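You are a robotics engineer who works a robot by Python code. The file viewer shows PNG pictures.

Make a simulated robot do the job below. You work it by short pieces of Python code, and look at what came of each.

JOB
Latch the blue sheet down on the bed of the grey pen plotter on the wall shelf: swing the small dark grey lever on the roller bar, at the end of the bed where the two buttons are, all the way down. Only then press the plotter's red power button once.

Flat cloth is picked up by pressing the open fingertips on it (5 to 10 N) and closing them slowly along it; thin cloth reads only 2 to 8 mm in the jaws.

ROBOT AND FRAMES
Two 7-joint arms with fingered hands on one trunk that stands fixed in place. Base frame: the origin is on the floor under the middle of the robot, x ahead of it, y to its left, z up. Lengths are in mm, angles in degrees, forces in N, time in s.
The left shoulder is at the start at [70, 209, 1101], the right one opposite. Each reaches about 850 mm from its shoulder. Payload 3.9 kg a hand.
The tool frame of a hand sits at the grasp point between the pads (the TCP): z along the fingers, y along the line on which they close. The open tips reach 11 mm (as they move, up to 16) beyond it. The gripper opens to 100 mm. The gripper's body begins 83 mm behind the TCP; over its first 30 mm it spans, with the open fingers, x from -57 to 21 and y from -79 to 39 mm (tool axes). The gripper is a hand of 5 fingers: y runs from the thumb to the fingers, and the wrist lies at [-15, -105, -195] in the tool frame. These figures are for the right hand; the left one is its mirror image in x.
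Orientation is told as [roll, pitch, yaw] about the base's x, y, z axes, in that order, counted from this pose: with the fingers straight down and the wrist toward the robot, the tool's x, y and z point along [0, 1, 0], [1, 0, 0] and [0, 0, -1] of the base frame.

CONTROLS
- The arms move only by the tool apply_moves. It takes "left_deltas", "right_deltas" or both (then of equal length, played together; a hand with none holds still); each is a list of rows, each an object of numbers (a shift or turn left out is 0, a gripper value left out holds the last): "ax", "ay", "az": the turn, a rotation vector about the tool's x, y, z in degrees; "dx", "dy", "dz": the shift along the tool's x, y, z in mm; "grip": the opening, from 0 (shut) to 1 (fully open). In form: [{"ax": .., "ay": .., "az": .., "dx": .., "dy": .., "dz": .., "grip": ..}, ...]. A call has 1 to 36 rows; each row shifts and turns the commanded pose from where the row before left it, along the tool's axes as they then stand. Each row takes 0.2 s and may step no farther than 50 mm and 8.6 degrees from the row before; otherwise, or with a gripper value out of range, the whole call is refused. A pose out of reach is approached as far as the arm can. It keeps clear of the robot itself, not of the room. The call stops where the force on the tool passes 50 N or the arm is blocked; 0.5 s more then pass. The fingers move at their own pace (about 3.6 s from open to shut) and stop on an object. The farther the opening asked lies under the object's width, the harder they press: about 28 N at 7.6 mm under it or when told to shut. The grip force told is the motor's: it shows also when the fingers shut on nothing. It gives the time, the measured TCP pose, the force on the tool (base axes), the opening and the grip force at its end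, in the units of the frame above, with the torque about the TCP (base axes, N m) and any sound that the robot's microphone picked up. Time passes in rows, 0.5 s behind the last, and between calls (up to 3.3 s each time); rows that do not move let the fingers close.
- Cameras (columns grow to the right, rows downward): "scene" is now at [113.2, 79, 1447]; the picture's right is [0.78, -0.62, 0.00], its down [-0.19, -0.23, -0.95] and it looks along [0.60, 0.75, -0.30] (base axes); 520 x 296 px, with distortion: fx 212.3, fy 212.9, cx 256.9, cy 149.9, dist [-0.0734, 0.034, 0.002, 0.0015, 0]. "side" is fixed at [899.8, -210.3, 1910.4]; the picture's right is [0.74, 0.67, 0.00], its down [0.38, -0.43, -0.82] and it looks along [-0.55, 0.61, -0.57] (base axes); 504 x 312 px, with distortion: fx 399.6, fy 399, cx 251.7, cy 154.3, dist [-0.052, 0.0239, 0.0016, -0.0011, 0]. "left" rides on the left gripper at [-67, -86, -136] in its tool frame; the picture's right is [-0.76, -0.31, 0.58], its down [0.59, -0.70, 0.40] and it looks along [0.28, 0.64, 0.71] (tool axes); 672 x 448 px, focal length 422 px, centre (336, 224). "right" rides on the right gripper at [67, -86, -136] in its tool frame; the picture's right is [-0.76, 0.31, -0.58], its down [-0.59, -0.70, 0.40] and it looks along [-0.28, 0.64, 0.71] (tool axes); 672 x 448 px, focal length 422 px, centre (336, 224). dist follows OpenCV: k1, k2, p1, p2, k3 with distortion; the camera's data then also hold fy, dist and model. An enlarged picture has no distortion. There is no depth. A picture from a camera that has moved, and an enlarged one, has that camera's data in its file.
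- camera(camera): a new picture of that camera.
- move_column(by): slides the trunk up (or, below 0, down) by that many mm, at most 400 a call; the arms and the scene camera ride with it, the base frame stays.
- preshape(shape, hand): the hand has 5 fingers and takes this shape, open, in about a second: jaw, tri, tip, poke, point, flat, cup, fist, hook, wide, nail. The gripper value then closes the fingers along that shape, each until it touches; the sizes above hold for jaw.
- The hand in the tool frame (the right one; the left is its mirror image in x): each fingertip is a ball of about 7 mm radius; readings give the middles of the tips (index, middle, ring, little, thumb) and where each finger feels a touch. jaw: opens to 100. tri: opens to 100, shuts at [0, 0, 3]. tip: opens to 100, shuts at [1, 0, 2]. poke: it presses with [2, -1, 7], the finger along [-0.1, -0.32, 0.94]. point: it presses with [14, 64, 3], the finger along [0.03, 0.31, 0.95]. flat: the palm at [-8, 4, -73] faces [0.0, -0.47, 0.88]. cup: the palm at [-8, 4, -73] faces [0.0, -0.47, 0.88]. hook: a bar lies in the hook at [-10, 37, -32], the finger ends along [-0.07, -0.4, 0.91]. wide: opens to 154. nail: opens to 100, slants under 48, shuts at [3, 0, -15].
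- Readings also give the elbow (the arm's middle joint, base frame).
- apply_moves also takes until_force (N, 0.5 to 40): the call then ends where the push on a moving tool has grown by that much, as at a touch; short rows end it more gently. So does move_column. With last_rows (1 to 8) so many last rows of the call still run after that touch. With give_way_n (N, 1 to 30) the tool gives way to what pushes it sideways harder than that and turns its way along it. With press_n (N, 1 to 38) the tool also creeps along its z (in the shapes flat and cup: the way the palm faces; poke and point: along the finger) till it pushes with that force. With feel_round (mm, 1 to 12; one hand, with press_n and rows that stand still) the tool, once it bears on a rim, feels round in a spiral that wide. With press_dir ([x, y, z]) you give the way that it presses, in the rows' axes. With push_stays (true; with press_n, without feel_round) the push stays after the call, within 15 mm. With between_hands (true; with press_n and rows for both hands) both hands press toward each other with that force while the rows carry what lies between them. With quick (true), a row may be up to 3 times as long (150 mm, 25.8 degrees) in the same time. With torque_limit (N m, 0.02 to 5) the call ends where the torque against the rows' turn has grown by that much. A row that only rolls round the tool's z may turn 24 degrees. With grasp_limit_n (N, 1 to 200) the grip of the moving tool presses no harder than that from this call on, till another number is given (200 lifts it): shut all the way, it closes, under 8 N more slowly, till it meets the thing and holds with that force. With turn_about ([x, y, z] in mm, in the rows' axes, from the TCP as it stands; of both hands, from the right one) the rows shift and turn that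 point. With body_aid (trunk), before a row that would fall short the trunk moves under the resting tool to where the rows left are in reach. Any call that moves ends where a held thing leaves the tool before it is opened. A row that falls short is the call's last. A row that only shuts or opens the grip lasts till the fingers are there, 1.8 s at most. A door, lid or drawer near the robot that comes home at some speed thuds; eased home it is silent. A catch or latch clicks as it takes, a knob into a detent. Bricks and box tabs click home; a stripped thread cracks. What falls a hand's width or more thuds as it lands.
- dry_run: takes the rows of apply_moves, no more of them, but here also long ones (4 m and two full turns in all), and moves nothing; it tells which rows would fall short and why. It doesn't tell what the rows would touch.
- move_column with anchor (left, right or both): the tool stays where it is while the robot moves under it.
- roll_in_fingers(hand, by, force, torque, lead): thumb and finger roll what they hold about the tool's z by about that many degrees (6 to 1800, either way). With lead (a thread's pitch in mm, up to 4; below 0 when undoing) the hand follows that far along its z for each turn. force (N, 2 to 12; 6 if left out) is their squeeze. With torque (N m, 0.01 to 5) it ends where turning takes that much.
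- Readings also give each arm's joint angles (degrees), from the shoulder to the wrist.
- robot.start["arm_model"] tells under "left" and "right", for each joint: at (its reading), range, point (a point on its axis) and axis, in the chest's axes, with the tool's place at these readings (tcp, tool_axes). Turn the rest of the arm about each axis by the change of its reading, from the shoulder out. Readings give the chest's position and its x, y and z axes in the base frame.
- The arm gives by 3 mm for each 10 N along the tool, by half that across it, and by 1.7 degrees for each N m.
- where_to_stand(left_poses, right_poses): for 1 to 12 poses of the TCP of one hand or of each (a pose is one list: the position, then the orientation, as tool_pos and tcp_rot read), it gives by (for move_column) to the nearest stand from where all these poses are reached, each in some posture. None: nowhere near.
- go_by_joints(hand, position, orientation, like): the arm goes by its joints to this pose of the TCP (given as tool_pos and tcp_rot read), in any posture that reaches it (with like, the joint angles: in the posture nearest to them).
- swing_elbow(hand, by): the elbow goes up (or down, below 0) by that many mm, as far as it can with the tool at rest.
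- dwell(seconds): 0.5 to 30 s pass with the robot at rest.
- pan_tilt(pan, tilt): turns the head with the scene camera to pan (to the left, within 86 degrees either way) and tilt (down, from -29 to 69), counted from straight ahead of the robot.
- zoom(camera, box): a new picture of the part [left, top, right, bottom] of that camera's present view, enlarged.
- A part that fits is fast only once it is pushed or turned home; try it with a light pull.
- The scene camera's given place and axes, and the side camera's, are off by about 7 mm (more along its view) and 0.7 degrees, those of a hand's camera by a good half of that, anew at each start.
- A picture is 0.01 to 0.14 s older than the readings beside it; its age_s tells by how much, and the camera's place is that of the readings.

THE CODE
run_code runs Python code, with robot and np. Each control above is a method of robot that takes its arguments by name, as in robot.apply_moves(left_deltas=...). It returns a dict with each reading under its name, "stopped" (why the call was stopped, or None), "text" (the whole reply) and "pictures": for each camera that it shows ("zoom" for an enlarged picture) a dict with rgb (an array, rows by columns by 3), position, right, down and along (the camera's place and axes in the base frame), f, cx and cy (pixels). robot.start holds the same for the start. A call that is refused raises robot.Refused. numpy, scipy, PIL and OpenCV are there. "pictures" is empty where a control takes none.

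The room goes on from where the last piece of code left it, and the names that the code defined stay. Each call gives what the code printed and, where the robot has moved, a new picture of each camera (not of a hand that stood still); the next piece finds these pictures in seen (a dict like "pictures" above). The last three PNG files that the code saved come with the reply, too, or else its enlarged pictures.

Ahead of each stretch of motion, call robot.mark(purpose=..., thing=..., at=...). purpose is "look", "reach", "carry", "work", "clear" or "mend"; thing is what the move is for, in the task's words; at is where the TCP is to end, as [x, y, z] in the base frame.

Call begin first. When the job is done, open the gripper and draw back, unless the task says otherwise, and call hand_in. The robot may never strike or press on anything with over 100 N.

Request:
begin()

```text
The code runs in /workdir/runs/start0.
t: 0.0
left_tool_pos: [206.3, 447.2, 1357.3]
left_tcp_rot: [0.2, 0.0, 0.0]
left_ft_force: [0.4, -0.3, 0.4]
left_moment: [0.02, -0.02, 0.02]
left_grip_width: 99.5
left_gripper_force: 0.0
left_shape: jaw
left_fingertips: [[-5.7, 55.1, 0.1], [10.8, 56.8, 4.4], [28.4, 57.7, -0.2], [43.1, 53.6, -21.6], [-0.5, -57.5, 3.1]]
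left_joint angles: [169.6, -13.7, -98.2, 79.7, 108.4, -146.4, -18.6]
left_elbow: [115.9, 168.7, 1383.2]
right_tool_pos: [312.7, 191.2, 1341.6]
right_tcp_rot: [0.0, 0.0, 55.5]
right_ft_force: [-0.2, -0.1, 0.2]
right_moment: [0.04, 0.0, 0.0]
right_grip_width: 99.7
right_gripper_force: 0.0
right_shape: jaw
right_fingertips: [[5.8, 54.8, -0.5], [-11.3, 56.8, 3.9], [-28.5, 57.0, -0.3], [-42.9, 53.5, -21.3], [0.3, -58.7, 3.2]]
right_joint angles: [164.4, 0.2, 77.0, 62.4, 2.2, -92.3, 41.0]
right_elbow: [153.9, -177.0, 1376.4]
trunk travel left (down, up): [-743.0, 97.0]
chest position: [-0.0, 0.5, 1102.1]
chest axes: [[1.0, 0.0, 0.0], [0.0, 1.0, 0.0], [0.0, 0.0, 1.0]]
head pan, tilt: [51.4, 17.4]
at 0 s; pictures: scene, right, left, side
```

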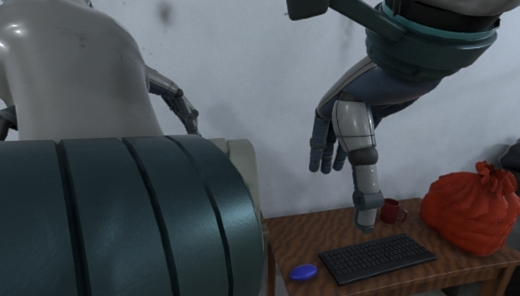

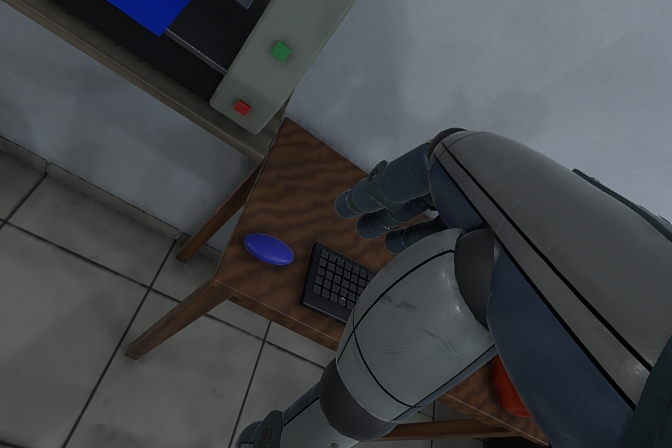

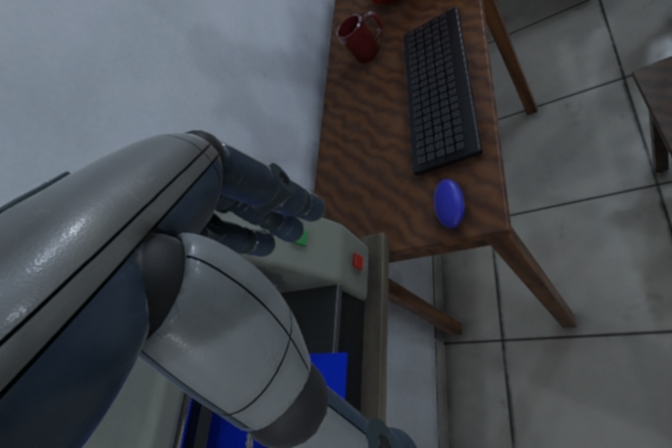

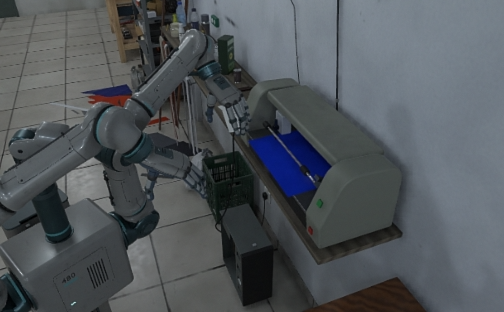

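```python
from PIL import Image
import json
print(robot.start.keys())
for k,v in robot.start['pictures'].items():
    print(k,{a:b for a,b in v.items() if a!='rgb'})
print(robot.start['arm_model'])
z=robot.zoom(camera='side',box=[230,70,420,270])
print(z['text'])
Image.fromarray(z['pictures']['zoom']['rgb']).save('a.png')
z2=robot.zoom(camera='side',box=[280,150,350,220])
print(z2['text'])
Image.fromarray(z2['pictures']['zoom']['rgb']).save('b.png')
z3=robot.zoom(camera='right',box=[130,0,360,150])
Image.fromarray(z3['pictures']['zoom']['rgb']).save('c.png')
```

```text
dict_keys(['stopped', 'text', 't', 'left_tool_pos', 'left_tcp_rot', 'left_ft_force', 'left_moment', 'left_grip_width', 'left_gripper_force', 'left_shape', 'left_fingertips', 'left_joint angles', 'left_elbow', 'right_tool_pos', 'right_tcp_rot', 'right_ft_force', 'right_moment', 'right_grip_width', 'right_gripper_force', 'right_shape', 'right_fingertips', 'right_joint angles', 'right_elbow', 'trunk travel left (down, up)', 'chest position', 'chest axes', 'head pan, tilt', 'pictures', 'arm_model'])
scene {'position': array([ 113.2,   79. , 1447. ]), 'right': array([ 0.7812, -0.6243,  0.    ]), 'down': array([-0.1863, -0.2331, -0.9544]), 'along': array([ 0.5958,  0.7456, -0.2985]), 'f': 212.3, 'cx': 256.9, 'cy': 149.9, 'fy': 212.9, 'dist': array([-0.0734,  0.034 ,  0.002 ,  0.0015,  0.    ]), 'model': 'radial', 'age_s': 0.039}
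right {'position': array([ 208.7,  158.7, 1477.1]), 'right': array([ 0.7976, -0.1763,  0.5769]), 'down': array([ 0.0863, -0.9131, -0.3985]), 'along': array([ 0.597 ,  0.3676, -0.7131]), 'f': 421.7, 'cx': 336.0, 'cy': 224.0, 'age_s': 0.042}
left {'position': array([ 120.6,  381.7, 1493.6]), 'right': array([-0.3086, -0.7553, -0.5782]), 'down': array([-0.703 ,  0.5906, -0.3964]), 'along': array([ 0.6408,  0.2841, -0.7132]), 'f': 421.7, 'cx': 336.0, 'cy': 224.0, 'age_s': 0.024}
side {'position': array([ 899.8, -210.3, 1910.4]), 'right': array([0.7442, 0.6679, 0.    ]), 'down': array([ 0.3816, -0.4252, -0.8207]), 'along': array([-0.5482,  0.6108, -0.5713]), 'f': 399.6, 'cx': 251.7, 'cy': 154.3, 'fy': 399.0, 'dist': array([-0.052 ,  0.0239,  0.0016, -0.0011,  0.    ]), 'model': 'radial', 'age_s': 0.031}
{'left': {'at': [169.6, -13.68, -98.2, 79.75, 108.45, -146.42, -18.63], 'range': [[-66.0, 170.0], [-23.0, 147.0], [-147.0, 147.0], [2.0, 144.0], [-164.0, 164.0], [-164.0, 164.0], [-172.0, 172.0]], 'point': [[70.0, 139.5, 0.0], [70.0, 208.7, 0.0], [85.1, 188.3, 82.6], [117.6, 169.1, 283.0], [116.2, 254.6, 355.0], [101.3, 461.8, 451.7], [134.4, 461.9, 407.7]], 'axis': [[0.0, -1.0, 0.0], [-0.9836, 0.0, 0.1805], [-0.1754, 0.2364, -0.9557], [-0.9796, -0.1386, 0.1455], [0.0652, -0.9043, -0.422], [-0.0797, -0.822, 0.5639], [-0.6013, -0.0021, 0.799]], 'slides': [False, False, False, False, False, False, False], 'tcp': [206.4, 447.3, 256.6], 'tool_axes': [[-0.0001, 1.0, 0.0025], [1.0, 0.0001, -0.0007], [-0.0007, 0.0025, -1.0]]}, 'right': {'at': [164.45, 0.17, 76.97, 62.4, 2.16, -92.3, 40.97], 'range': [[-66.0, 170.0], [-23.0, 147.0], [-147.0, 147.0], [2.0, 144.0], [-164.0, 164.0], [-164.0, 164.0], [-172.0, 172.0]], 'point': [[70.0, -139.5, 0.0], [70.0, -208.8, 0.0], [93.2, -209.0, 83.3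], [153.7, -180.7, 275.9], [192.0, -101.3, 344.6], [264.7, 96.2, 435.2], [283.5, 123.5, 391.2]], 'axis': [[0.0, -1.0, 0.0], [0.9634, 0.0, -0.2681], [0.2681, -0.003, 0.9634], [-0.9384, 0.2255, 0.2618], [0.3175, 0.862, 0.3953], [0.9663, 0.2508, -0.0576], [0.3414, 0.4958, -0.7985]], 'slides': [False, False, False, False, False, False, False], 'tcp': [312.0, 191.4, 240.2], 'tool_axes': [[-0.8237, 0.567, -0.0001], [0.567, 0.8237, 0.0002], [0.0002, 0.0001, -1.0]]}}
1.54 times; it has an f, cx and cy of its own
4.44 times; it has an f, cx and cy of its own
at 0 s; pictures: a.png, b.png, c.png
```

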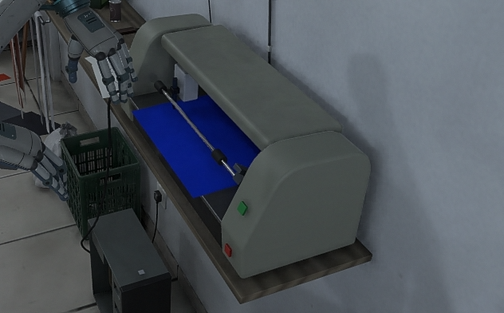

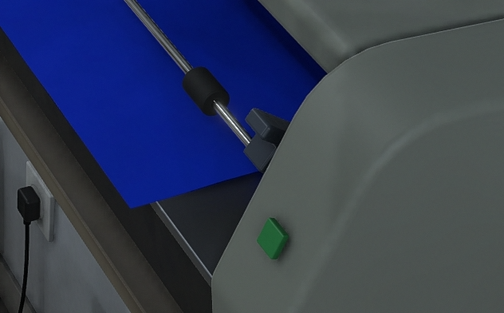

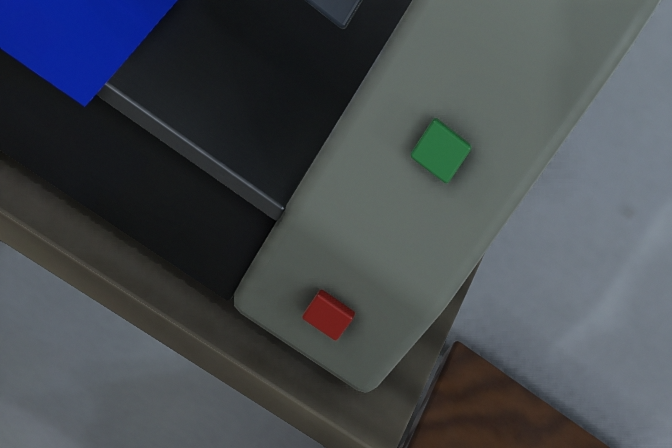

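```python
import cv2
def ray(p,u,v):
    if 'dist' in p and p.get('dist') is not None:
        K=np.array([[p['f'],0,p['cx']],[0,p.get('fy',p['f']),p['cy']],[0,0,1]])
        xy=cv2.undistortPoints(np.array([[[u,v]]],float),K,np.array(p['dist'],float))[0,0]
    else:
        xy=[(u-p['cx'])/p['f'],(v-p['cy'])/p.get('fy',p['f'])]
    d=p['right']*xy[0]+p['down']*xy[1]+p['along']
    return np.array(p['position'],float),d/np.linalg.norm(d)
def proj(p,X):
    d=np.array(X,float)-p['position']
    c=np.array([d@p['right'],d@p['down'],d@p['along']])
    K=np.array([[p['f'],0,p['cx']],[0,p.get('fy',p['f']),p['cy']],[0,0,1]])
    D=np.array(p['dist'],float) if p.get('dist') is not None else np.zeros(5)
    return cv2.projectPoints(c[None],np.zeros(3),np.zeros(3),K,D)[0][0,0]
def tri(*rays):
    A=np.zeros((3,3));b=np.zeros(3)
    for o,d in rays:
        M=np.eye(3)-np.outer(d,d);A+=M;b+=M@o
    X=np.linalg.solve(A,b)
    return X,[round(float(np.linalg.norm(np.cross(X-o,d))),1) for o,d in rays]
def zm(cam,box,name=None,up=1):
    r=robot.zoom(camera=cam,box=box);p=r['pictures']['zoom']
    if name:
        im=Image.fromarray(p['rgb'])
        if up!=1: im=im.resize((im.width*up,im.height*up),Image.LANCZOS)
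        im.save(name)
    return p
S1=z['pictures']['zoom'];S2=z2['pictures']['zoom'];R1=z3['pictures']['zoom']
print({a:b for a,b in S2.items() if a!='rgb'})
S3=zm('side',[285,160,345,210],'a.png',2)
S4=zm('side',[285,190,345,250],'b.png',2)
L1=zm('left',[260,200,420,400],'c.png',1)
```

```text
{'position': array([ 899.8, -210.3, 1910.4]), 'right': array([0.7442, 0.6679, 0.    ]), 'down': array([ 0.3816, -0.4252, -0.8207]), 'along': array([-0.5482,  0.6108, -0.5713]), 'f': 1774.5, 'cx': -30.2, 'cy': 19.1, 'age_s': 0.031}
at 0 s; pictures: a.png, b.png, c.png
```

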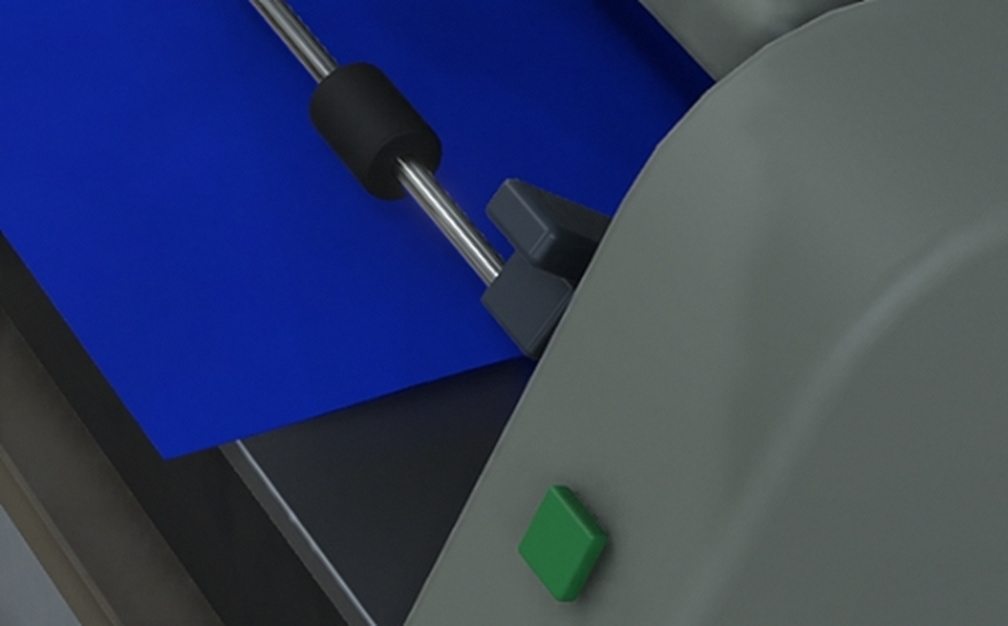

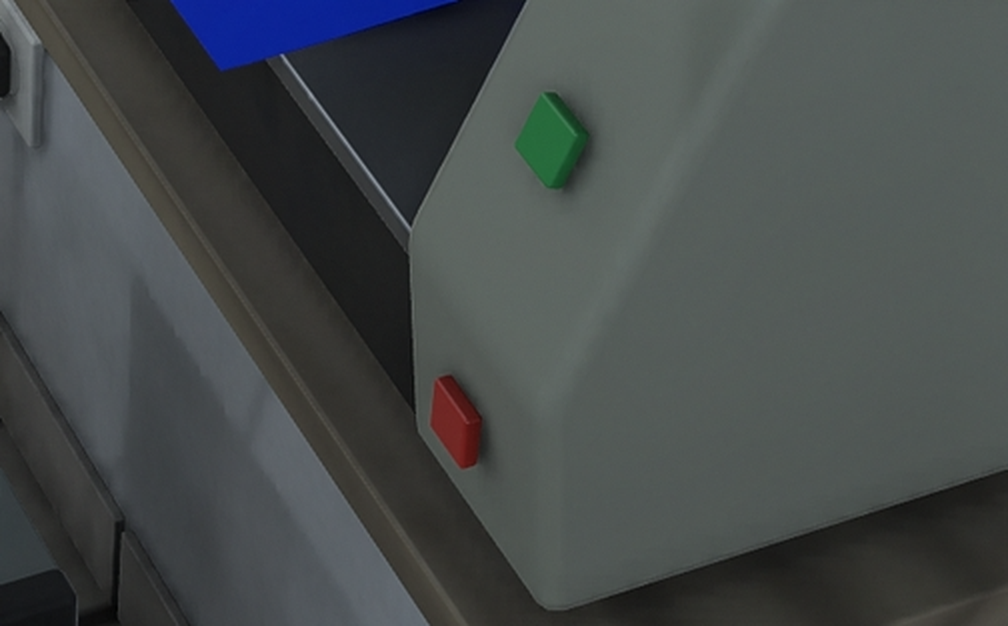

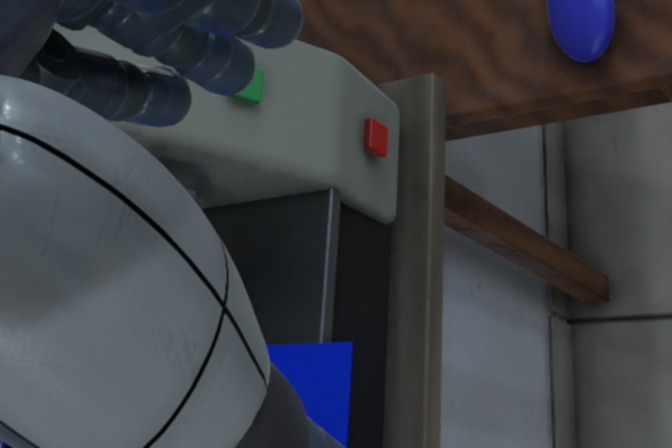

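```python
red=tri(ray(S4,452/2,423/2),ray(R1,327,317),ray(L1,377,138));print('red',red)
green=tri(ray(S4,549/2,140/2),ray(R1,441,151));print('green',green)
print('sheet corner',tri(ray(S4,221/2,70/2),ray(R1,86,105),ray(L1,352,342)))
print('bed-edge/cheek',tri(ray(R1,283,210),ray(L1,332,189)))
print('cheek front bottom inner',tri(ray(S4,420/2,432/2),ray(R1,236,305),ray(L1,393,223)))
print('cheek front bottom outer',tri(ray(S4,550/2,609/2),ray(R1,371,391),ray(L1,398,105)))
print('bed-edge/sheet',tri(ray(S4,283/2,56/2),ray(R1,107,85),ray(L1,324,342)))
print('block',tri(ray(S3,535/2,358/2),ray(R1,343,27)))
R2=zm('right',[200,0,300,60],'a.png')
L2=zm('left',[150,300,400,448],'b.png')
S5=zm('side',[240,75,340,175],'c.png',2)
```

```text
red (array([ 453.7640348 ,  558.15599377, 1026.10135594]), [5.7, 4.7, 3.3])
green (array([ 461.86942187,  577.3930863 , 1128.35252339]), [4.5, 4.5])
sheet corner (array([ 329.86394192,  604.75295476, 1062.70461766]), [6.7, 5.0, 3.0])
bed-edge/cheek (array([ 413.78576144,  580.57269407, 1070.21464263]), [1.5, 1.5])
cheek front bottom inner (array([425.35286038, 589.8407218 , 979.78436971]), [7.0, 5.2, 2.6])
cheek front bottom outer (array([497.24566652, 551.52973756, 983.95076727]), [5.6, 5.7, 2.4])
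bed-edge/sheet (array([ 339.69636834,  622.4540588 , 1061.70101664]), [5.6, 4.9, 2.5])
block (array([ 419.43310041,  629.32722884, 1129.41010438]), [5.0, 5.0])
at 0 s; pictures: a.png, b.png, c.png
```

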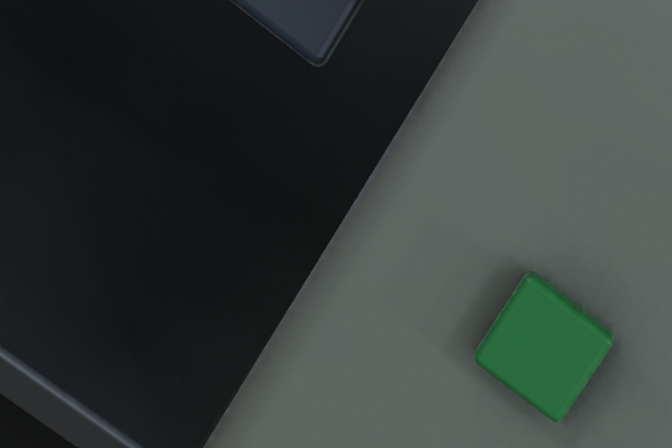

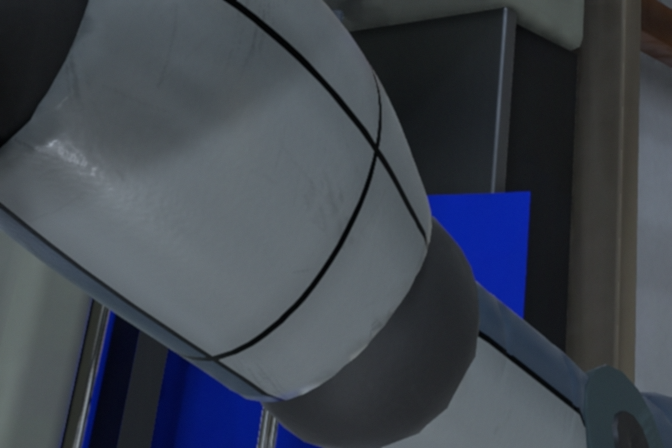

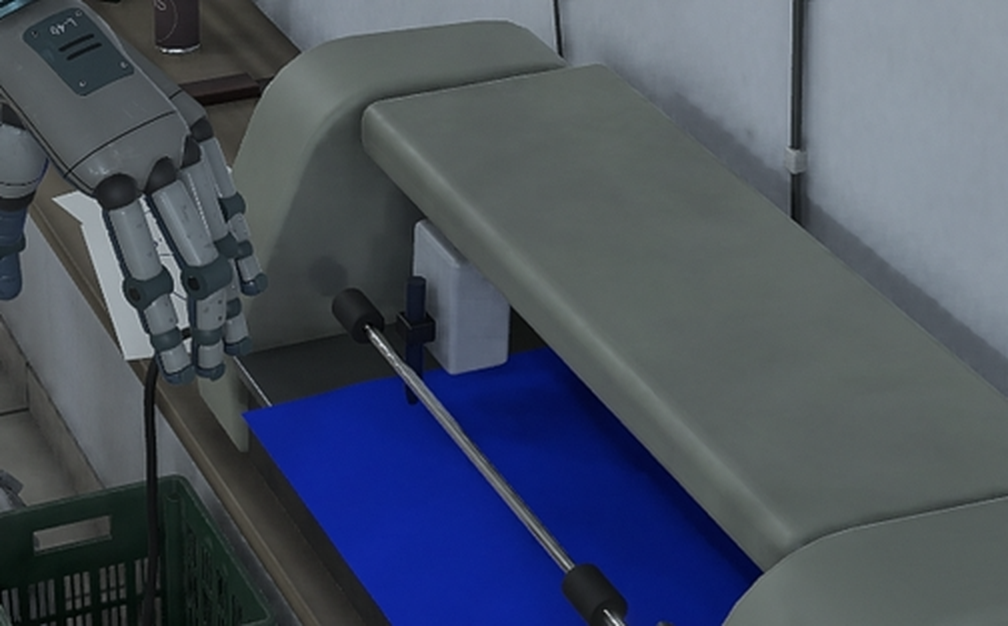

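```python
def onplane(r,n,c):
    o,d=r;n=np.array(n,float);return o+d*((c-o@n)/(d@n))
P0=robot.start['pictures']
# direction from shelf edge/bar in side cam
a=onplane(ray(S5,372/2,332/2),[0,0,1],1125);b=onplane(ray(S3,492/2,272/2),[0,0,1],1125)
print(a,b,np.degrees(np.arctan2(*(b-a)[[1,0]])))
a=onplane(ray(S5,243/2,413/2),[0,0,1],1063);b=onplane(ray(S3,165/2,459/2),[0,0,1],1063)
print(a,b,np.degrees(np.arctan2(*(b-a)[[1,0]])))
a=onplane(ray(R1,107,85),[0,0,1],1066);b=onplane(ray(R1,283,210),[0,0,1],1066)
print(a,b,np.degrees(np.arctan2(*(b-a)[[1,0]])))
a=onplane(ray(L1,441,447),[0,0,1],980);b=onplane(ray(L1,446,80),[0,0,1],980)
print(a,b,np.degrees(np.arctan2(*(b-a)[[1,0]])))
print('two hand cams red',tri(ray(R1,327,317),ray(L1,377,138)))
print(tri(ray(R1,86,105),ray(L1,352,342)),tri(ray(R1,236,305),ray(L1,393,223)))
S6=zm('side',[295,135,415,265],'a.png',2)
S7=zm('side',[305,168,330,192],'b.png',2)
SC=zm('scene',[180,110,300,260],'c.png',2)
```

```text
[  77.76884538  804.26362323 1125.        ] [ 392.67107061  647.79869776 1125.        ] -26.421323735219826
[  15.69485972  754.63638024 1063.        ] [ 333.76585962  595.0045713  1063.        ] -26.65091970455023
[ 336.63344169  623.77824797 1066.        ] [ 414.29612098  583.54336459 1066.        ] -27.387422934519517
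[289.05287118 619.42734022 980.        ] [495.90670145 514.01150556 980.        ] -27.00407759412305
two hand cams red (array([ 448.02612251,  554.86914731, 1036.84227846]), [1.6, 1.6])
(array([ 326.5117075 ,  601.09982159, 1072.96776639]), [1.1, 1.1]) (array([420.68008578, 586.89582271, 991.0717602 ]), [0.5, 0.5])
at 0 s; pictures: a.png, b.png, c.png
```

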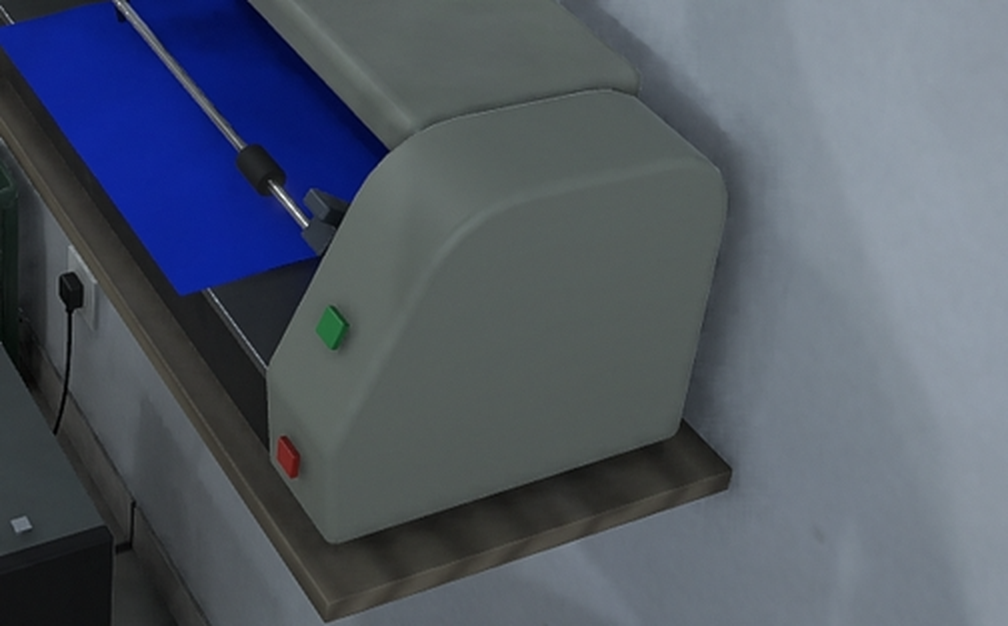

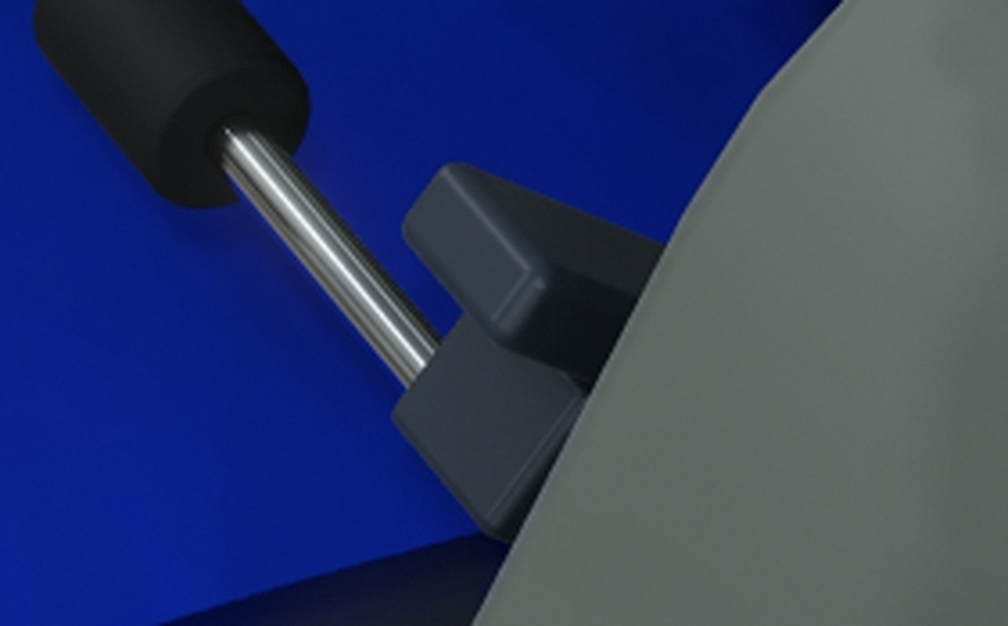

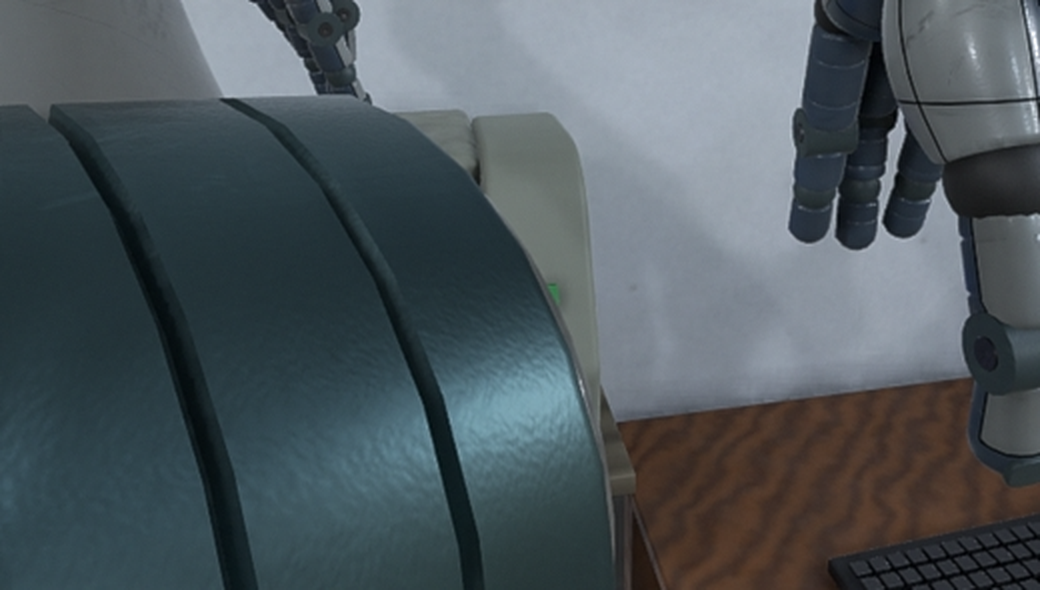

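```python
from scipy.spatial.transform import Rotation as Rot
from scipy.optimize import least_squares
th=np.radians(-27.0)
U=np.array([np.cos(th),np.sin(th),0]);N=np.array([-np.sin(th),np.cos(th),0]);Z=np.array([0,0,1.])
O=np.array([421.,587.,0])
def toP(X): d=np.array(X)-O;return np.round(np.array([d@U,d@N,d[2]]),1)
def toB(p): return O+U*p[0]+N*p[1]+Z*p[2]
# small bundle adjustment w/ priors
obs={'red':[('s',S4,226,211.5),('r',R1,327,317),('l',L1,377,138)],
'green':[('s',S4,274.5,70),('r',R1,441,151)],
'sheet':[('s',S4,110.5,35),('r',R1,86,105),('l',L1,352,342)],
'bedcheek':[('r',R1,283,210),('l',L1,332,189)],
'inner':[('s',S4,210,216),('r',R1,236,305),('l',L1,393,223)],
'bedsheet':[('s',S4,141.5,28),('r',R1,107,85),('l',L1,324,342)],
'block':[('s',S7,497/2,533/2),('r',R2,319,62)]}
def adj(r,x):
    o,d=r;return o+x[:3],Rot.from_rotvec(np.radians(x[3:6])).apply(d)
ci={'s':0,'r':1,'l':2};sig={'s':(5,0.45),'r':(2.5,0.25),'l':(2.5,0.25)}
def res(x,pr=False):
    out=[]
    for k,l in obs.items():
        rs=[adj(ray(p,u,v),x[6*ci[c]:6*ci[c]+6]) for c,p,u,v in l]
        X,e=tri(*rs)
        if pr:print(k,X.round(1),toP(X),e)
        for o,d in rs: out+=list(np.cross(X-o,d)/0.8)
    for c,i in ci.items():
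        out+=list(x[6*i:6*i+3]/sig[c][0])+list(x[6*i+3:6*i+6]/sig[c][1])
    return np.array(out)
sol=least_squares(res,np.zeros(18)).x;print(sol.reshape(3,6).round(2));res(sol,True)
def sray(p,u,v): return adj(ray(p,u,v),sol[:6])
for nm,uv in [('front knee',(268,365)),('slope',(370,180)),('s2',(410,138)),('top1',(450,120)),('top2',(600,89))]:
    print(nm,toP(onplane(sray(S6,uv[0]/2,uv[1]/2),U,O@U+2)))
for uu in (-15,-20,-25):
  print('u',uu)
  for nm,uv in [('block low',(497,533)),('block up',(585,395)),('tab low',(503,338)),('tab up',(542,277)),('tab back',(640,300)),('tab root',(590,380))]:
    print(nm,toP(onplane(sray(S7,uv[0]/2,uv[1]/2),U,O@U+uu)))
```

```text
[[-0.64  1.02 -0.47  0.38  0.08 -0.02]
 [ 1.11 -0.83  0.46 -0.11 -0.09 -0.04]
 [-0.95  0.57 -0.34  0.02  0.07 -0.  ]]
red [ 453.1  559.1 1029.1] [  41.3  -10.3 1029.1] [0.3, 0.5, 0.4]
green [ 462.5  577.7 1132.9] [  41.2   10.5 1132.9] [0.3, 0.3]
sheet [ 329.6  605.8 1065.4] [ -90.   -24.7 1065.4] [0.6, 0.4, 0.2]
bedcheek [ 418.1  584.9 1063.2] [  -1.6   -3.2 1063.2] [0.4, 0.4]
inner [424.7 590.7 983.1] [  1.7   5.  983.1] [0.7, 1.0, 0.6]
bedsheet [ 339.4  623.6 1064.4] [ -89.3   -4.5 1064.4] [0.7, 0.3, 0.7]
block [ 419.7  628.7 1134.8] [ -20.1   36.6 1134.8] [0.2, 0.2]
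front knee [   2.    -6.8 1073.9]
slope [   2.    51.1 1207.6]
s2 [   2.    75.7 1233. ]
top1 [   2.   102.9 1239.6]
top2 [   2.   213.  1235.8]
u -15
block low [ -15.    33.3 1139.8]
block up [ -15.    42.9 1157.7]
tab low [ -15.    30.9 1169.5]
tab up [ -15.    35.1 1177.2]
tab back [ -15.    48.7 1170. ]
tab root [ -15.    43.3 1159.8]
u -20
block low [ -20.    36.6 1135.1]
block up [ -20.    46.3 1153. ]
tab low [ -20.    34.1 1164.9]
tab up [ -20.    38.4 1172.6]
tab back [ -20.    52.1 1165.4]
tab root [ -20.    46.7 1155.1]
u -25
block low [ -25.    39.9 1130.3]
block up [ -25.    49.6 1148.3]
tab low [ -25.    37.4 1160.3]
tab up [ -25.    41.7 1168.1]
tab back [ -25.    55.5 1160.8]
tab root [ -25.    50.  1150.4]
at 0 s; pictures: none, as the robot has not moved
```

```python
R0=np.array([[0,1,0],[1,0,0],[0,0,-1.]]).T
def Rof(rpy): return Rot.from_euler('xyz',rpy,degrees=True).as_matrix()@R0
def rpyof(R): return Rot.from_matrix(R@R0.T).as_euler('xyz',degrees=True)
def rows_from(poses):
    rows=[]
    for (p0,Ra),(p1,Rb) in zip(poses[:-1],poses[1:]):
        d=Ra.T@(p1-p0);a=np.degrees(Rot.from_matrix(Ra.T@Rb).as_rotvec())
        rows.append(dict(dx=float(d[0]),dy=float(d[1]),dz=float(d[2]),ax=float(a[0]),ay=float(a[1]),az=float(a[2])))
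    return rows
def line(A,B,n,ease=True):
    rv=Rot.from_matrix(A[1].T@B[1]).as_rotvec();out=[]
    for i in range(n+1):
        s=i/n
        if ease: s=0.5*s+0.5*(3*s*s-2*s**3)
        out.append((A[0]+(B[0]-A[0])*s,A[1]@Rot.from_rotvec(rv*s).as_matrix()))
    return out
TIP=np.array([-14,64,3.])
def pose_tip(pP,rpy,tip=None):
    R=Rof(rpy);return toB(pP)-R@(TIP if tip is None else tip),R
st=robot.start
cur=(np.array(st['left_tool_pos']),Rof(st['left_tcp_rot']))
for yaw in (35,50,63):
  for pit in (-15,):
    A=pose_tip([-32,15,1225],[0,pit,yaw]);B=pose_tip([-32,45,1170],[0,pit,yaw]);C=pose_tip([-32,20,1095],[0,pit,yaw])
    D=pose_tip([-20,-50,1130],[0,-30,yaw]);E=pose_tip([41,-50,1035],[0,-50,yaw]);F=pose_tip([41,-5,1029],[0,-50,yaw])
    r=robot.dry_run(left_deltas=rows_from([cur,A,B,C,D,E,F]))
    print(yaw,pit,r['text'])
    print(robot.where_to_stand(left_poses=[list(p)+list(rpyof(R)) for p,R in (A,B,C,D,E,F)])['text'])
print(r.keys())
```

```text
35 -15 left hand would fall short: row 1, 4, 5, 6 (row 1: the arm would meet the other arm; short by 119.0 mm and 18.0 degrees; another posture of the arm reaches the last pose; with body_aid the robot looks for a place from which the rows are in reach)
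left fingertips at the last pose, as now bent (base frame): [[444.0, 566.0, 1024.0], [438.0, 582.0, 1023.0], [426.0, 595.0, 1026.0], [402.0, 596.0, 1037.0], [383.0, 530.0, 936.0]]
by: -200.0
50 -15 left hand would fall short: row 1, 2, 3, 4, 5, 6 (row 1: the arm would meet the other arm; short by 146.0 mm and 32.0 degrees; another posture of the arm reaches the last pose; with body_aid the robot looks for a place from which the rows are in reach)
left fingertips at the last pose, as now bent (base frame): [[444.0, 563.0, 1024.0], [433.0, 577.0, 1023.0], [419.0, 586.0, 1026.0], [395.0, 581.0, 1037.0], [394.0, 513.0, 936.0]]
by: -200.0
63 -15 left hand would fall short: row 1, 2, 3, 4, 5, 6 (row 1: the arm would meet the robot's body; short by 152.0 mm and 40.0 degrees; another posture of the arm reaches the last pose; with body_aid the robot looks for a place from which the rows are in reach)
left fingertips at the last pose, as now bent (base frame): [[444.0, 560.0, 1024.0], [431.0, 572.0, 1023.0], [415.0, 577.0, 1026.0], [393.0, 567.0, 1037.0], [407.0, 500.0, 936.0]]
by: None
dict_keys(['stopped', 'text', 'left hand would fall short', 'left fingertips at the last pose, as now bent (base frame)', 'pictures'])
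at 0 s; pictures: scene, side
```

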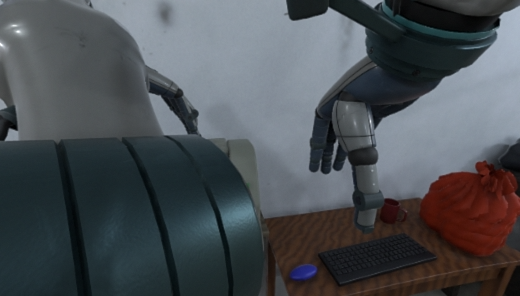

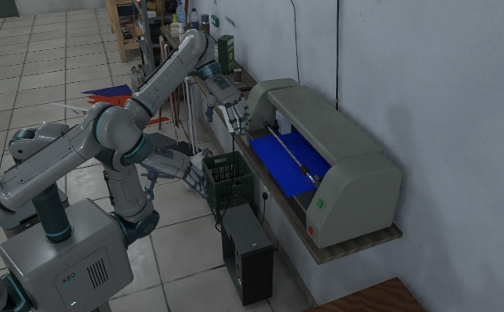

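```python
AM=st['arm_model']
def fk(q,hand='left',chest=np.array([0,0.5,1102.1])):
    m=AM[hand];R=np.eye(3);t=np.zeros(3);pts=[]
    for i in range(7):
        p=np.array(m['point'][i]);a=np.array(m['axis'][i]);a=a/np.linalg.norm(a)
        pts.append(R@p+t+chest)
        Ri=Rot.from_rotvec(a*np.radians(q[i]-m['at'][i])).as_matrix()
        t=R@(p-Ri@p)+t;R=R@Ri
    return R@np.array(m['tcp'])+t+chest,R@np.array(m['tool_axes']).T,np.array(pts)
print(fk(st['left_joint angles'])[:2])
def ik(P,q0,hand='left',chest=np.array([0,0.5,1102.1]),w=0.002,fix=None):
    rg=np.array(AM[hand]['range'])
    def f(q):
        p,R,_=fk(q,hand,chest)
        e=np.r_[p-P[0],np.degrees(Rot.from_matrix(R.T@P[1]).as_rotvec())*3,(q-q0)*w]
        if fix is not None: e=np.r_[e,(q[fix[0]]-fix[1])*2]
        return e
    s=least_squares(f,np.clip(q0,rg[:,0]+.1,rg[:,1]-.1),bounds=(rg[:,0],rg[:,1]),max_nfev=60)
    return s.x,np.linalg.norm(s.fun[:6])
rng=np.random.default_rng(0)
def allik(P,hand='left',chest=np.array([0,0.5,1102.1]),n=25):
    rg=np.array(AM[hand]['range']);out=[]
    for i in range(n):
        q,e=ik(P,rng.uniform(rg[:,0],rg[:,1]),hand,chest)
        if e<1: out.append(q)
    out.sort(key=lambda q:fk(q,hand,chest)[2][3][2])
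    for q in out:
        pts=fk(q,hand,chest)[2]
        print(q.round(0),'elbow',pts[3].round(0),'wrist',pts[5].round(0))
np.set_printoptions(suppress=True,linewidth=200)
print('B');allik(pose_tip([-32,45,1170],[0,-15,45]))
print('F');allik(pose_tip([41,-5,1029],[0,-50,45]))
```

```text
(array([ 206.36366419,  447.73991065, 1358.96214621]), array([[-8.92108423e-04,  9.99998977e-01, -1.32370977e-03],
       [ 9.99997289e-01,  8.94718335e-04,  3.29817829e-03],
       [ 3.29928995e-03, -1.32101137e-03, -9.99997055e-01]]))
B
[  19.   63. -130.  110.  -26.  149.  133.] elbow [ 124.  476. 1002.] wrist [ 241.  510. 1317.]
[170. 110.  68. 110.  -1. 133. 153.] elbow [  68.  489. 1027.] wrist [ 241.  510. 1317.]
[ -15.   70. -108.  110.  -83. -132.   72.] elbow [  61.  490. 1031.] wrist [ 241.  510. 1317.]
[ 157.  109.   78.  110.  -82. -128.   71.] elbow [  49.  491. 1039.] wrist [ 241.  510. 1317.]
[  78.   15. -134.  110. -164. -143.   11.] elbow [ 341.  306. 1067.] wrist [ 241.  510. 1317.]
[ -66.   70.  -69.  110.  -80. -112.   69.] elbow [  -1.  489. 1082.] wrist [ 241.  510. 1317.]
[  82.  118.  132.  110.   45.   95. -172.] elbow [ -44.  473. 1138.] wrist [ 241.  510. 1317.]
[  73.  123.  136.  110.   53.   89. -168.] elbow [ -56.  463. 1162.] wrist [ 241.  510. 1317.]
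[ 73. 123. 136. 110. -75. -89.  64.] elbow [ -56.  463. 1162.] wrist [ 241.  510. 1317.]
[  71.  124.  137.  110.   54.   87. -167.] elbow [ -59.  460. 1169.] wrist [ 241.  510. 1317.]
[  65.  128.  139.  110.   60.   81. -164.] elbow [ -67.  449. 1191.] wrist [ 241.  510. 1317.]
[ 109.   -6. -114.  110.  140. -100.  -32.] elbow [ 339.  205. 1210.] wrist [ 241.  510. 1317.]
[ 114.   -8. -111.  110. -103.   95.   87.] elbow [ 330.  196. 1230.] wrist [ 241.  510. 1317.]
[ 43. 147. 140. 110. -62. -54.  52.] elbow [ -71.  382. 1287.] wrist [ 241.  510. 1317.]
[ 43. 147. 140. 110. -62. -54.  52.] elbow [ -71.  382. 1287.] wrist [ 241.  510. 1317.]
[ 43. 147. 140. 110. -62. -54.  52.] elbow [ -71.  382. 1287.] wrist [ 241.  510. 1317.]
[ 43. 147. 140. 110. -62. -54.  52.] elbow [ -71.  382. 1287.] wrist [ 241.  510. 1317.]
[ 137.  -13.  -93.  110. -110.   69.   94.] elbow [ 264.  173. 1314.] wrist [ 241.  510. 1317.]
[ 170.   -8.  -68.  110. -135.   37.  116.] elbow [ 131.  198. 1385.] wrist [ 241.  510. 1317.]
F
[  -6.   -2. -134.  140. -164.  -55.   16.] elbow [ 61. 219. 813.] wrist [ 251.  400. 1027.]
[  -6.   -2. -134.  140. -164.  -55.   16.] elbow [ 61. 219. 813.] wrist [ 251.  400. 1027.]
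[  -0.   -7. -132.  140.  -11.   55.  158.] elbow [ 89. 194. 813.] wrist [ 251.  400. 1027.]
[   3.  -10. -131.  140.  -10.   56.  153.] elbow [102. 181. 816.] wrist [ 251.  400. 1027.]
[  12.  -17. -127.  140.   -7.   57.  139.] elbow [144. 147. 829.] wrist [ 251.  400. 1027.]
[ 78. 124.  82. 140. -35.  73. -93.] elbow [ -66.  464. 1127.] wrist [ 251.  400. 1027.]
[ 60. 124.  96. 140. -35.  76. -84.] elbow [ -47.  464. 1174.] wrist [ 251.  400. 1027.]
[ 43. 126. 107. 140. -35.  78. -76.] elbow [ -24.  459. 1216.] wrist [ 251.  400. 1027.]
[125. -16. -52. 140. -14.  83.  22.] elbow [ 313.  154. 1250.] wrist [ 251.  400. 1027.]
[ 129.  -13.  -50.  140. -147.  -84. -114.] elbow [ 305.  169. 1267.] wrist [ 251.  400. 1027.]
[140.  -3. -46. 140. -20.  86.   3.] elbow [ 272.  216. 1310.] wrist [ 251.  400. 1027.]
[144.   1. -45. 140. -21.  87.  -2.] elbow [ 258.  235. 1321.] wrist [ 251.  400. 1027.]
[146.   3. -45. 140. -22.  87.  -5.] elbow [ 248.  246. 1328.] wrist [ 251.  400. 1027.]
[158.  16. -43. 140. -26.  87. -21.] elbow [ 192.  306. 1346.] wrist [ 251.  400. 1027.]
[162.  20. -44. 140. -27.  87. -26.] elbow [ 173.  325. 1347.] wrist [ 251.  400. 1027.]
at 0 s; pictures: none, as the robot has not moved
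```

```python
def up(P,h): return (P[0]+Z*h,P[1])
def dr(poses):
    r=robot.dry_run(left_deltas=rows_from(poses));return r['text'].split('\n')[0][:170]
for h in (0,70,130,200):
  for yaw in (5,20,35,50):
    for pit in (0,-15):
      A=pose_tip([-45,5,1225],[0,pit,yaw]);B=pose_tip([-32,45,1170],[0,pit,yaw]);C=pose_tip([-32,20,1090],[0,pit,yaw])
      D=pose_tip([-30,-50,1130],[0,-25,yaw]);E=pose_tip([41,-50,1035],[0,-45,max(yaw,35)]);F=pose_tip([41,-5,1029],[0,-45,max(yaw,35)])
      print(h,yaw,pit,dr([cur]+[up(P,h) for P in (A,B,C,D,E,F)]))
```

```text
0 5 0 left hand would fall short: row 5, 6 (row 5: the arm would meet the other arm; short by 65.0 mm and 15.0 degrees; another posture of the arm reaches the last pose; with b
0 5 -15 left hand would fall short: row 5, 6 (row 5: the arm would meet the other arm; short by 65.0 mm and 15.0 degrees; another posture of the arm reaches the last pose; with b
0 20 0 left hand would fall short: row 5, 6 (row 5: the arm would meet the other arm; short by 75.0 mm and 13.0 degrees; another posture of the arm reaches the last pose; with b
0 20 -15 left hand would fall short: row 5, 6 (row 5: the arm would meet the other arm; short by 76.0 mm and 13.0 degrees; another posture of the arm reaches the last pose; with b
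0 35 0 left hand would fall short: row 5, 6 (row 5: the arm would meet the robot's body; short by 103.0 mm and 15.0 degrees; another posture of the arm reaches the last pose; wi
0 35 -15 left hand would fall short: row 1, 4, 5, 6 (row 1: the arm would meet the other arm; short by 114.0 mm and 18.0 degrees; another posture of the arm reaches the last pose;
0 50 0 left hand would fall short: row 1, 4, 5, 6 (row 1: the arm would meet the other arm; short by 120.0 mm and 27.0 degrees; another posture of the arm reaches the last pose;
0 50 -15 left hand would fall short: row 1, 2, 3, 4, 5, 6 (row 1: the arm would meet the other arm; short by 142.0 mm and 32.0 degrees; another posture of the arm reaches the last
70 5 0 left hand would fall short: row 5, 6 (row 5: the arm would meet the robot's body; short by 49.0 mm and 12.0 degrees; another posture of the arm reaches the last pose; wit
70 5 -15 left hand would fall short: row 5, 6 (row 5: the arm would meet the robot's body; short by 50.0 mm and 12.0 degrees; another posture of the arm reaches the last pose; wit
70 20 0 left hand would fall short: row 5, 6 (row 5: the arm would meet the robot's body; short by 58.0 mm and 10.0 degrees; another posture of the arm reaches the last pose; wit
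70 20 -15 left hand would fall short: row 5, 6 (row 5: the arm would meet the robot's body; short by 60.0 mm and 10.0 degrees; another posture of the arm reaches the last pose; wit
70 35 0 left hand would fall short: row 5, 6 (row 5: joint 2 at its end (1 is at the shoulder); short by 79.0 mm and 12.0 degrees; another posture of the arm reaches the last pos
70 35 -15 left hand would fall short: row 5, 6 (row 5: joint 2, 5 at its end (1 is at the shoulder); short by 80.0 mm and 12.0 degrees; another posture of the arm reaches the last 
70 50 0 left hand would fall short: row 5, 6 (row 5: the arm would meet the robot's body; short by 89.0 mm and 13.0 degrees; another posture of the arm reaches the last pose; wit
70 50 -15 left hand would fall short: row 1, 4, 5, 6 (row 1: the arm would meet the other arm; short by 101.0 mm and 27.0 degrees; another posture of the arm reaches the last pose;
130 5 0 left hand would fall short: row 1, 5 (row 1: the arm is stretched; short by 6.0 mm and 0.0 degrees; another posture of the arm reaches the last pose; with body_aid the ro
130 5 -15 left hand would fall short: row 5, 6 (row 5: the arm would meet the robot's body; short by 44.0 mm and 10.0 degrees; another posture of the arm reaches the last pose; wit
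130 20 0 left hand would fall short: row 5, 6 (row 5: the arm would meet the robot's body; short by 57.0 mm and 10.0 degrees; another posture of the arm reaches the last pose; wit
130 20 -15 left hand would fall short: row 5, 6 (row 5: the arm would meet the robot's body; short by 54.0 mm and 9.0 degrees; another posture of the arm reaches the last pose; with
130 35 0 left hand would fall short: row 5, 6 (row 5: joint 2, 5 at its end (1 is at the shoulder); short by 56.0 mm and 8.0 degrees; another posture of the arm reaches the last p
130 35 -15 left hand would fall short: row 5, 6 (row 5: joint 2, 5 at its end (1 is at the shoulder); short by 56.0 mm and 8.0 degrees; another posture of the arm reaches the last p
130 50 0 left hand would fall short: row 5, 6 (row 5: the arm would meet the robot's body; short by 60.0 mm and 9.0 degrees; another posture of the arm reaches the last pose; with
130 50 -15 left hand would fall short: row 1, 2, 3, 4, 5, 6 (row 1: the arm would meet the other arm; short by 60.0 mm and 17.0 degrees; another posture of the arm reaches the last 
200 5 0 left hand would fall short: row 1, 2, 3, 5, 6 (row 1: joint 1 at its end (1 is at the shoulder); short by 69.0 mm and 2.0 degrees; another posture of the arm reaches the 
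200 5 -15 left hand would fall short: row 1, 5, 6 (row 1: joint 1 at its end (1 is at the shoulder); short by 12.0 mm and 1.0 degrees; another posture of the arm reaches the last p
200 20 0 left hand would fall short: row 1, 2, 5, 6 (row 1: joint 1 at its end (1 is at the shoulder); short by 42.0 mm and 4.0 degrees; another posture of the arm reaches the las
200 20 -15 left hand would fall short: row 5, 6 (row 5: the arm would meet the other arm; short by 139.0 mm and 25.0 degrees; another posture of the arm reaches the last pose; with 
200 35 0 left hand would fall short: row 1, 5, 6 (row 1: the arm is stretched; short by 14.0 mm and 2.0 degrees; another posture of the arm reaches the last pose; with body_aid th
200 35 -15 left hand would fall short: row 5, 6 (row 5: the arm would meet the robot's body; short by 42.0 mm and 6.0 degrees; another posture of the arm reaches the last pose; with
200 50 0 left hand would fall short: row 4, 5, 6 (row 4: the arm would meet the other arm; short by 59.0 mm and 23.0 degrees; another posture of the arm reaches the last pose; wit
200 50 -15 left hand would fall short: row 5, 6 (row 5: the arm would meet the robot's body; short by 4.0 mm and 1.0 degrees; another posture of the arm reaches the last pose; with
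at 0 s; pictures: scene, side
```

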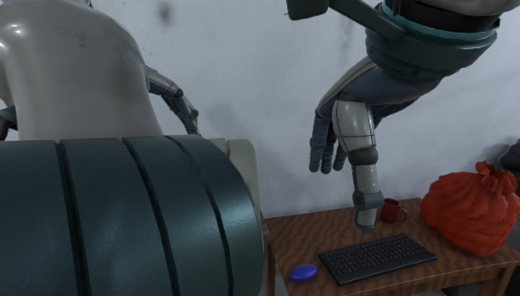

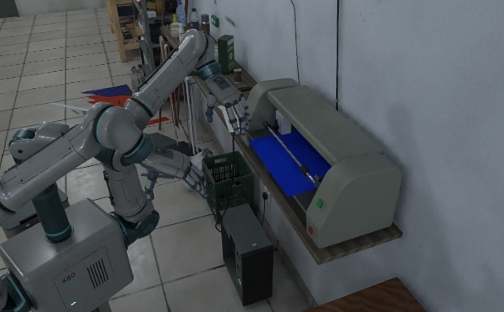

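```python
FD=np.array([-0.03,0.31,0.95])
for h in (0,100):
 for rpy in ([40,0,0],[55,0,0],[70,0,0],[55,-15,10],[40,-20,20],[55,-20,20],[60,10,-10],[80,0,0]):
      y0=[10,-5,10]
      A=pose_tip([-40,15,1225],y0);B=pose_tip([-32,45,1170],y0);C=pose_tip([-32,20,1090],y0)
      D=pose_tip([-30,-50,1130],(np.array(y0)+rpy)/2);E=pose_tip([41,-50,1035],rpy);F=pose_tip([41,-5,1029],rpy)
      f=Rof(rpy)@FD
      print(h,rpy,np.round([f@U,f@N,f[2]],2),dr([cur]+[up(P,h) for P in (A,B,C,D,E,F)]))
curR=(np.array(st['right_tool_pos']),Rof(st['right_tcp_rot']))
TIPR=np.array([14,64,3.])
for rpy in ([0,-40,55],[0,-55,60],[0,-65,60],[20,-50,50],[-20,-50,75]):
    E=pose_tip([41,-70,1045],rpy,TIPR);F=pose_tip([41,-3,1029],rpy,TIPR)
    print(rpy,robot.dry_run(right_deltas=rows_from([curR,E,F]))['text'].split('\n')[0])
```

```text
0 [40, 0, 0] [ 0.01  0.66 -0.75] every row is in reach
0 [55, 0, 0] [-0.07  0.82 -0.57] left hand would fall short: row 5, 6 (row 5: the arm would meet the robot's body; short by 39.0 mm and 8.0 degrees; another posture of the arm reaches the last pose; with
0 [70, 0, 0] [-0.12  0.93 -0.35] left hand would fall short: row 5, 6 (row 5: the arm would meet the robot's body; short by 67.0 mm and 18.0 degrees; another posture of the arm reaches the last pose; wit
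0 [55, -15, 10] [-0.1   0.88 -0.47] left hand would fall short: row 5, 6 (row 5: joint 2, 5 at its end (1 is at the shoulder); short by 67.0 mm and 13.0 degrees; another posture of the arm reaches the last 
0 [40, -20, 20] [-0.06  0.8  -0.6 ] left hand would fall short: row 5, 6 (row 5: the arm would meet the robot's body; short by 64.0 mm and 9.0 degrees; another posture of the arm reaches the last pose; with
0 [55, -20, 20] [-0.23  0.87 -0.43] left hand would fall short: row 5, 6 (row 5: the arm would meet the robot's body; short by 81.0 mm and 16.0 degrees; another posture of the arm reaches the last pose; wit
0 [60, 10, -10] [-0.03  0.84 -0.55] left hand would fall short: row 5 (row 5: joint 2, 5 at its end (1 is at the shoulder); short by 25.0 mm and 6.0 degrees; another posture of the arm reaches the last pose
0 [80, 0, 0] [-0.15  0.97 -0.19] left hand would fall short: row 5, 6 (row 5: the arm would meet the robot's body; short by 81.0 mm and 25.0 degrees; another posture of the arm reaches the last pose; wit
100 [40, 0, 0] [ 0.01  0.66 -0.75] every row is in reach
100 [55, 0, 0] [-0.07  0.82 -0.57] every row is in reach
100 [70, 0, 0] [-0.12  0.93 -0.35] left hand would fall short: row 5 (row 5: the arm would meet the robot's body; short by 4.0 mm and 1.0 degrees; another posture of the arm reaches the last pose; with bod
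100 [55, -15, 10] [-0.1   0.88 -0.47] left hand would fall short: row 5 (row 5: the arm would meet the robot's body; short by 5.0 mm and 1.0 degrees; another posture of the arm reaches the last pose; with bod
100 [40, -20, 20] [-0.06  0.8  -0.6 ] left hand would fall short: row 5 (row 5: the arm would meet the robot's body; short by 19.0 mm and 3.0 degrees; another posture of the arm reaches the last pose; with bo
100 [55, -20, 20] [-0.23  0.87 -0.43] left hand would fall short: row 5 (row 5: the arm would meet the robot's body; short by 19.0 mm and 4.0 degrees; another posture of the arm reaches the last pose; with bo
100 [60, 10, -10] [-0.03  0.84 -0.55] every row is in reach
100 [80, 0, 0] [-0.15  0.97 -0.19] left hand would fall short: row 5, 6 (row 5: the arm would meet the robot's body; short by 23.0 mm and 7.0 degrees; another posture of the arm reaches the last pose; with
[0, -40, 55] right hand would fall short: row 1, 2 (row 1: joint 2 at its end (1 is at the shoulder); short by 21.0 mm and 2.0 degrees; no clear posture reaches the last pose from here; with body_aid the robot looks for a place from which the rows are in reach)
[0, -55, 60] right hand would fall short: row 1, 2 (row 1: joint 5 at its end (1 is at the shoulder); short by 50.0 mm and 7.0 degrees; no clear posture reaches the last pose from here; with body_aid the robot looks for a place from which the rows are in reach)
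[0, -65, 60] right hand would fall short: row 1, 2 (row 1: joint 5 at its end (1 is at the shoulder); short by 94.0 mm and 14.0 degrees; no clear posture reaches the last pose from here; with body_aid the robot looks for a place from which the rows are in reach)
[20, -50, 50] right hand would fall short: row 1, 2 (row 1: the arm would meet the robot's body; short by 29.0 mm and 3.0 degrees; no clear posture reaches the last pose from here; with body_aid the robot looks for a place from which the rows are in reach)
[-20, -50, 75] right hand would fall short: row 1, 2 (row 1: the arm would meet the robot's body; short by 28.0 mm and 3.0 degrees; no clear posture reaches the last pose from here; with body_aid the robot looks for a place from which the rows are in reach)
at 0 s; pictures: scene, side
```

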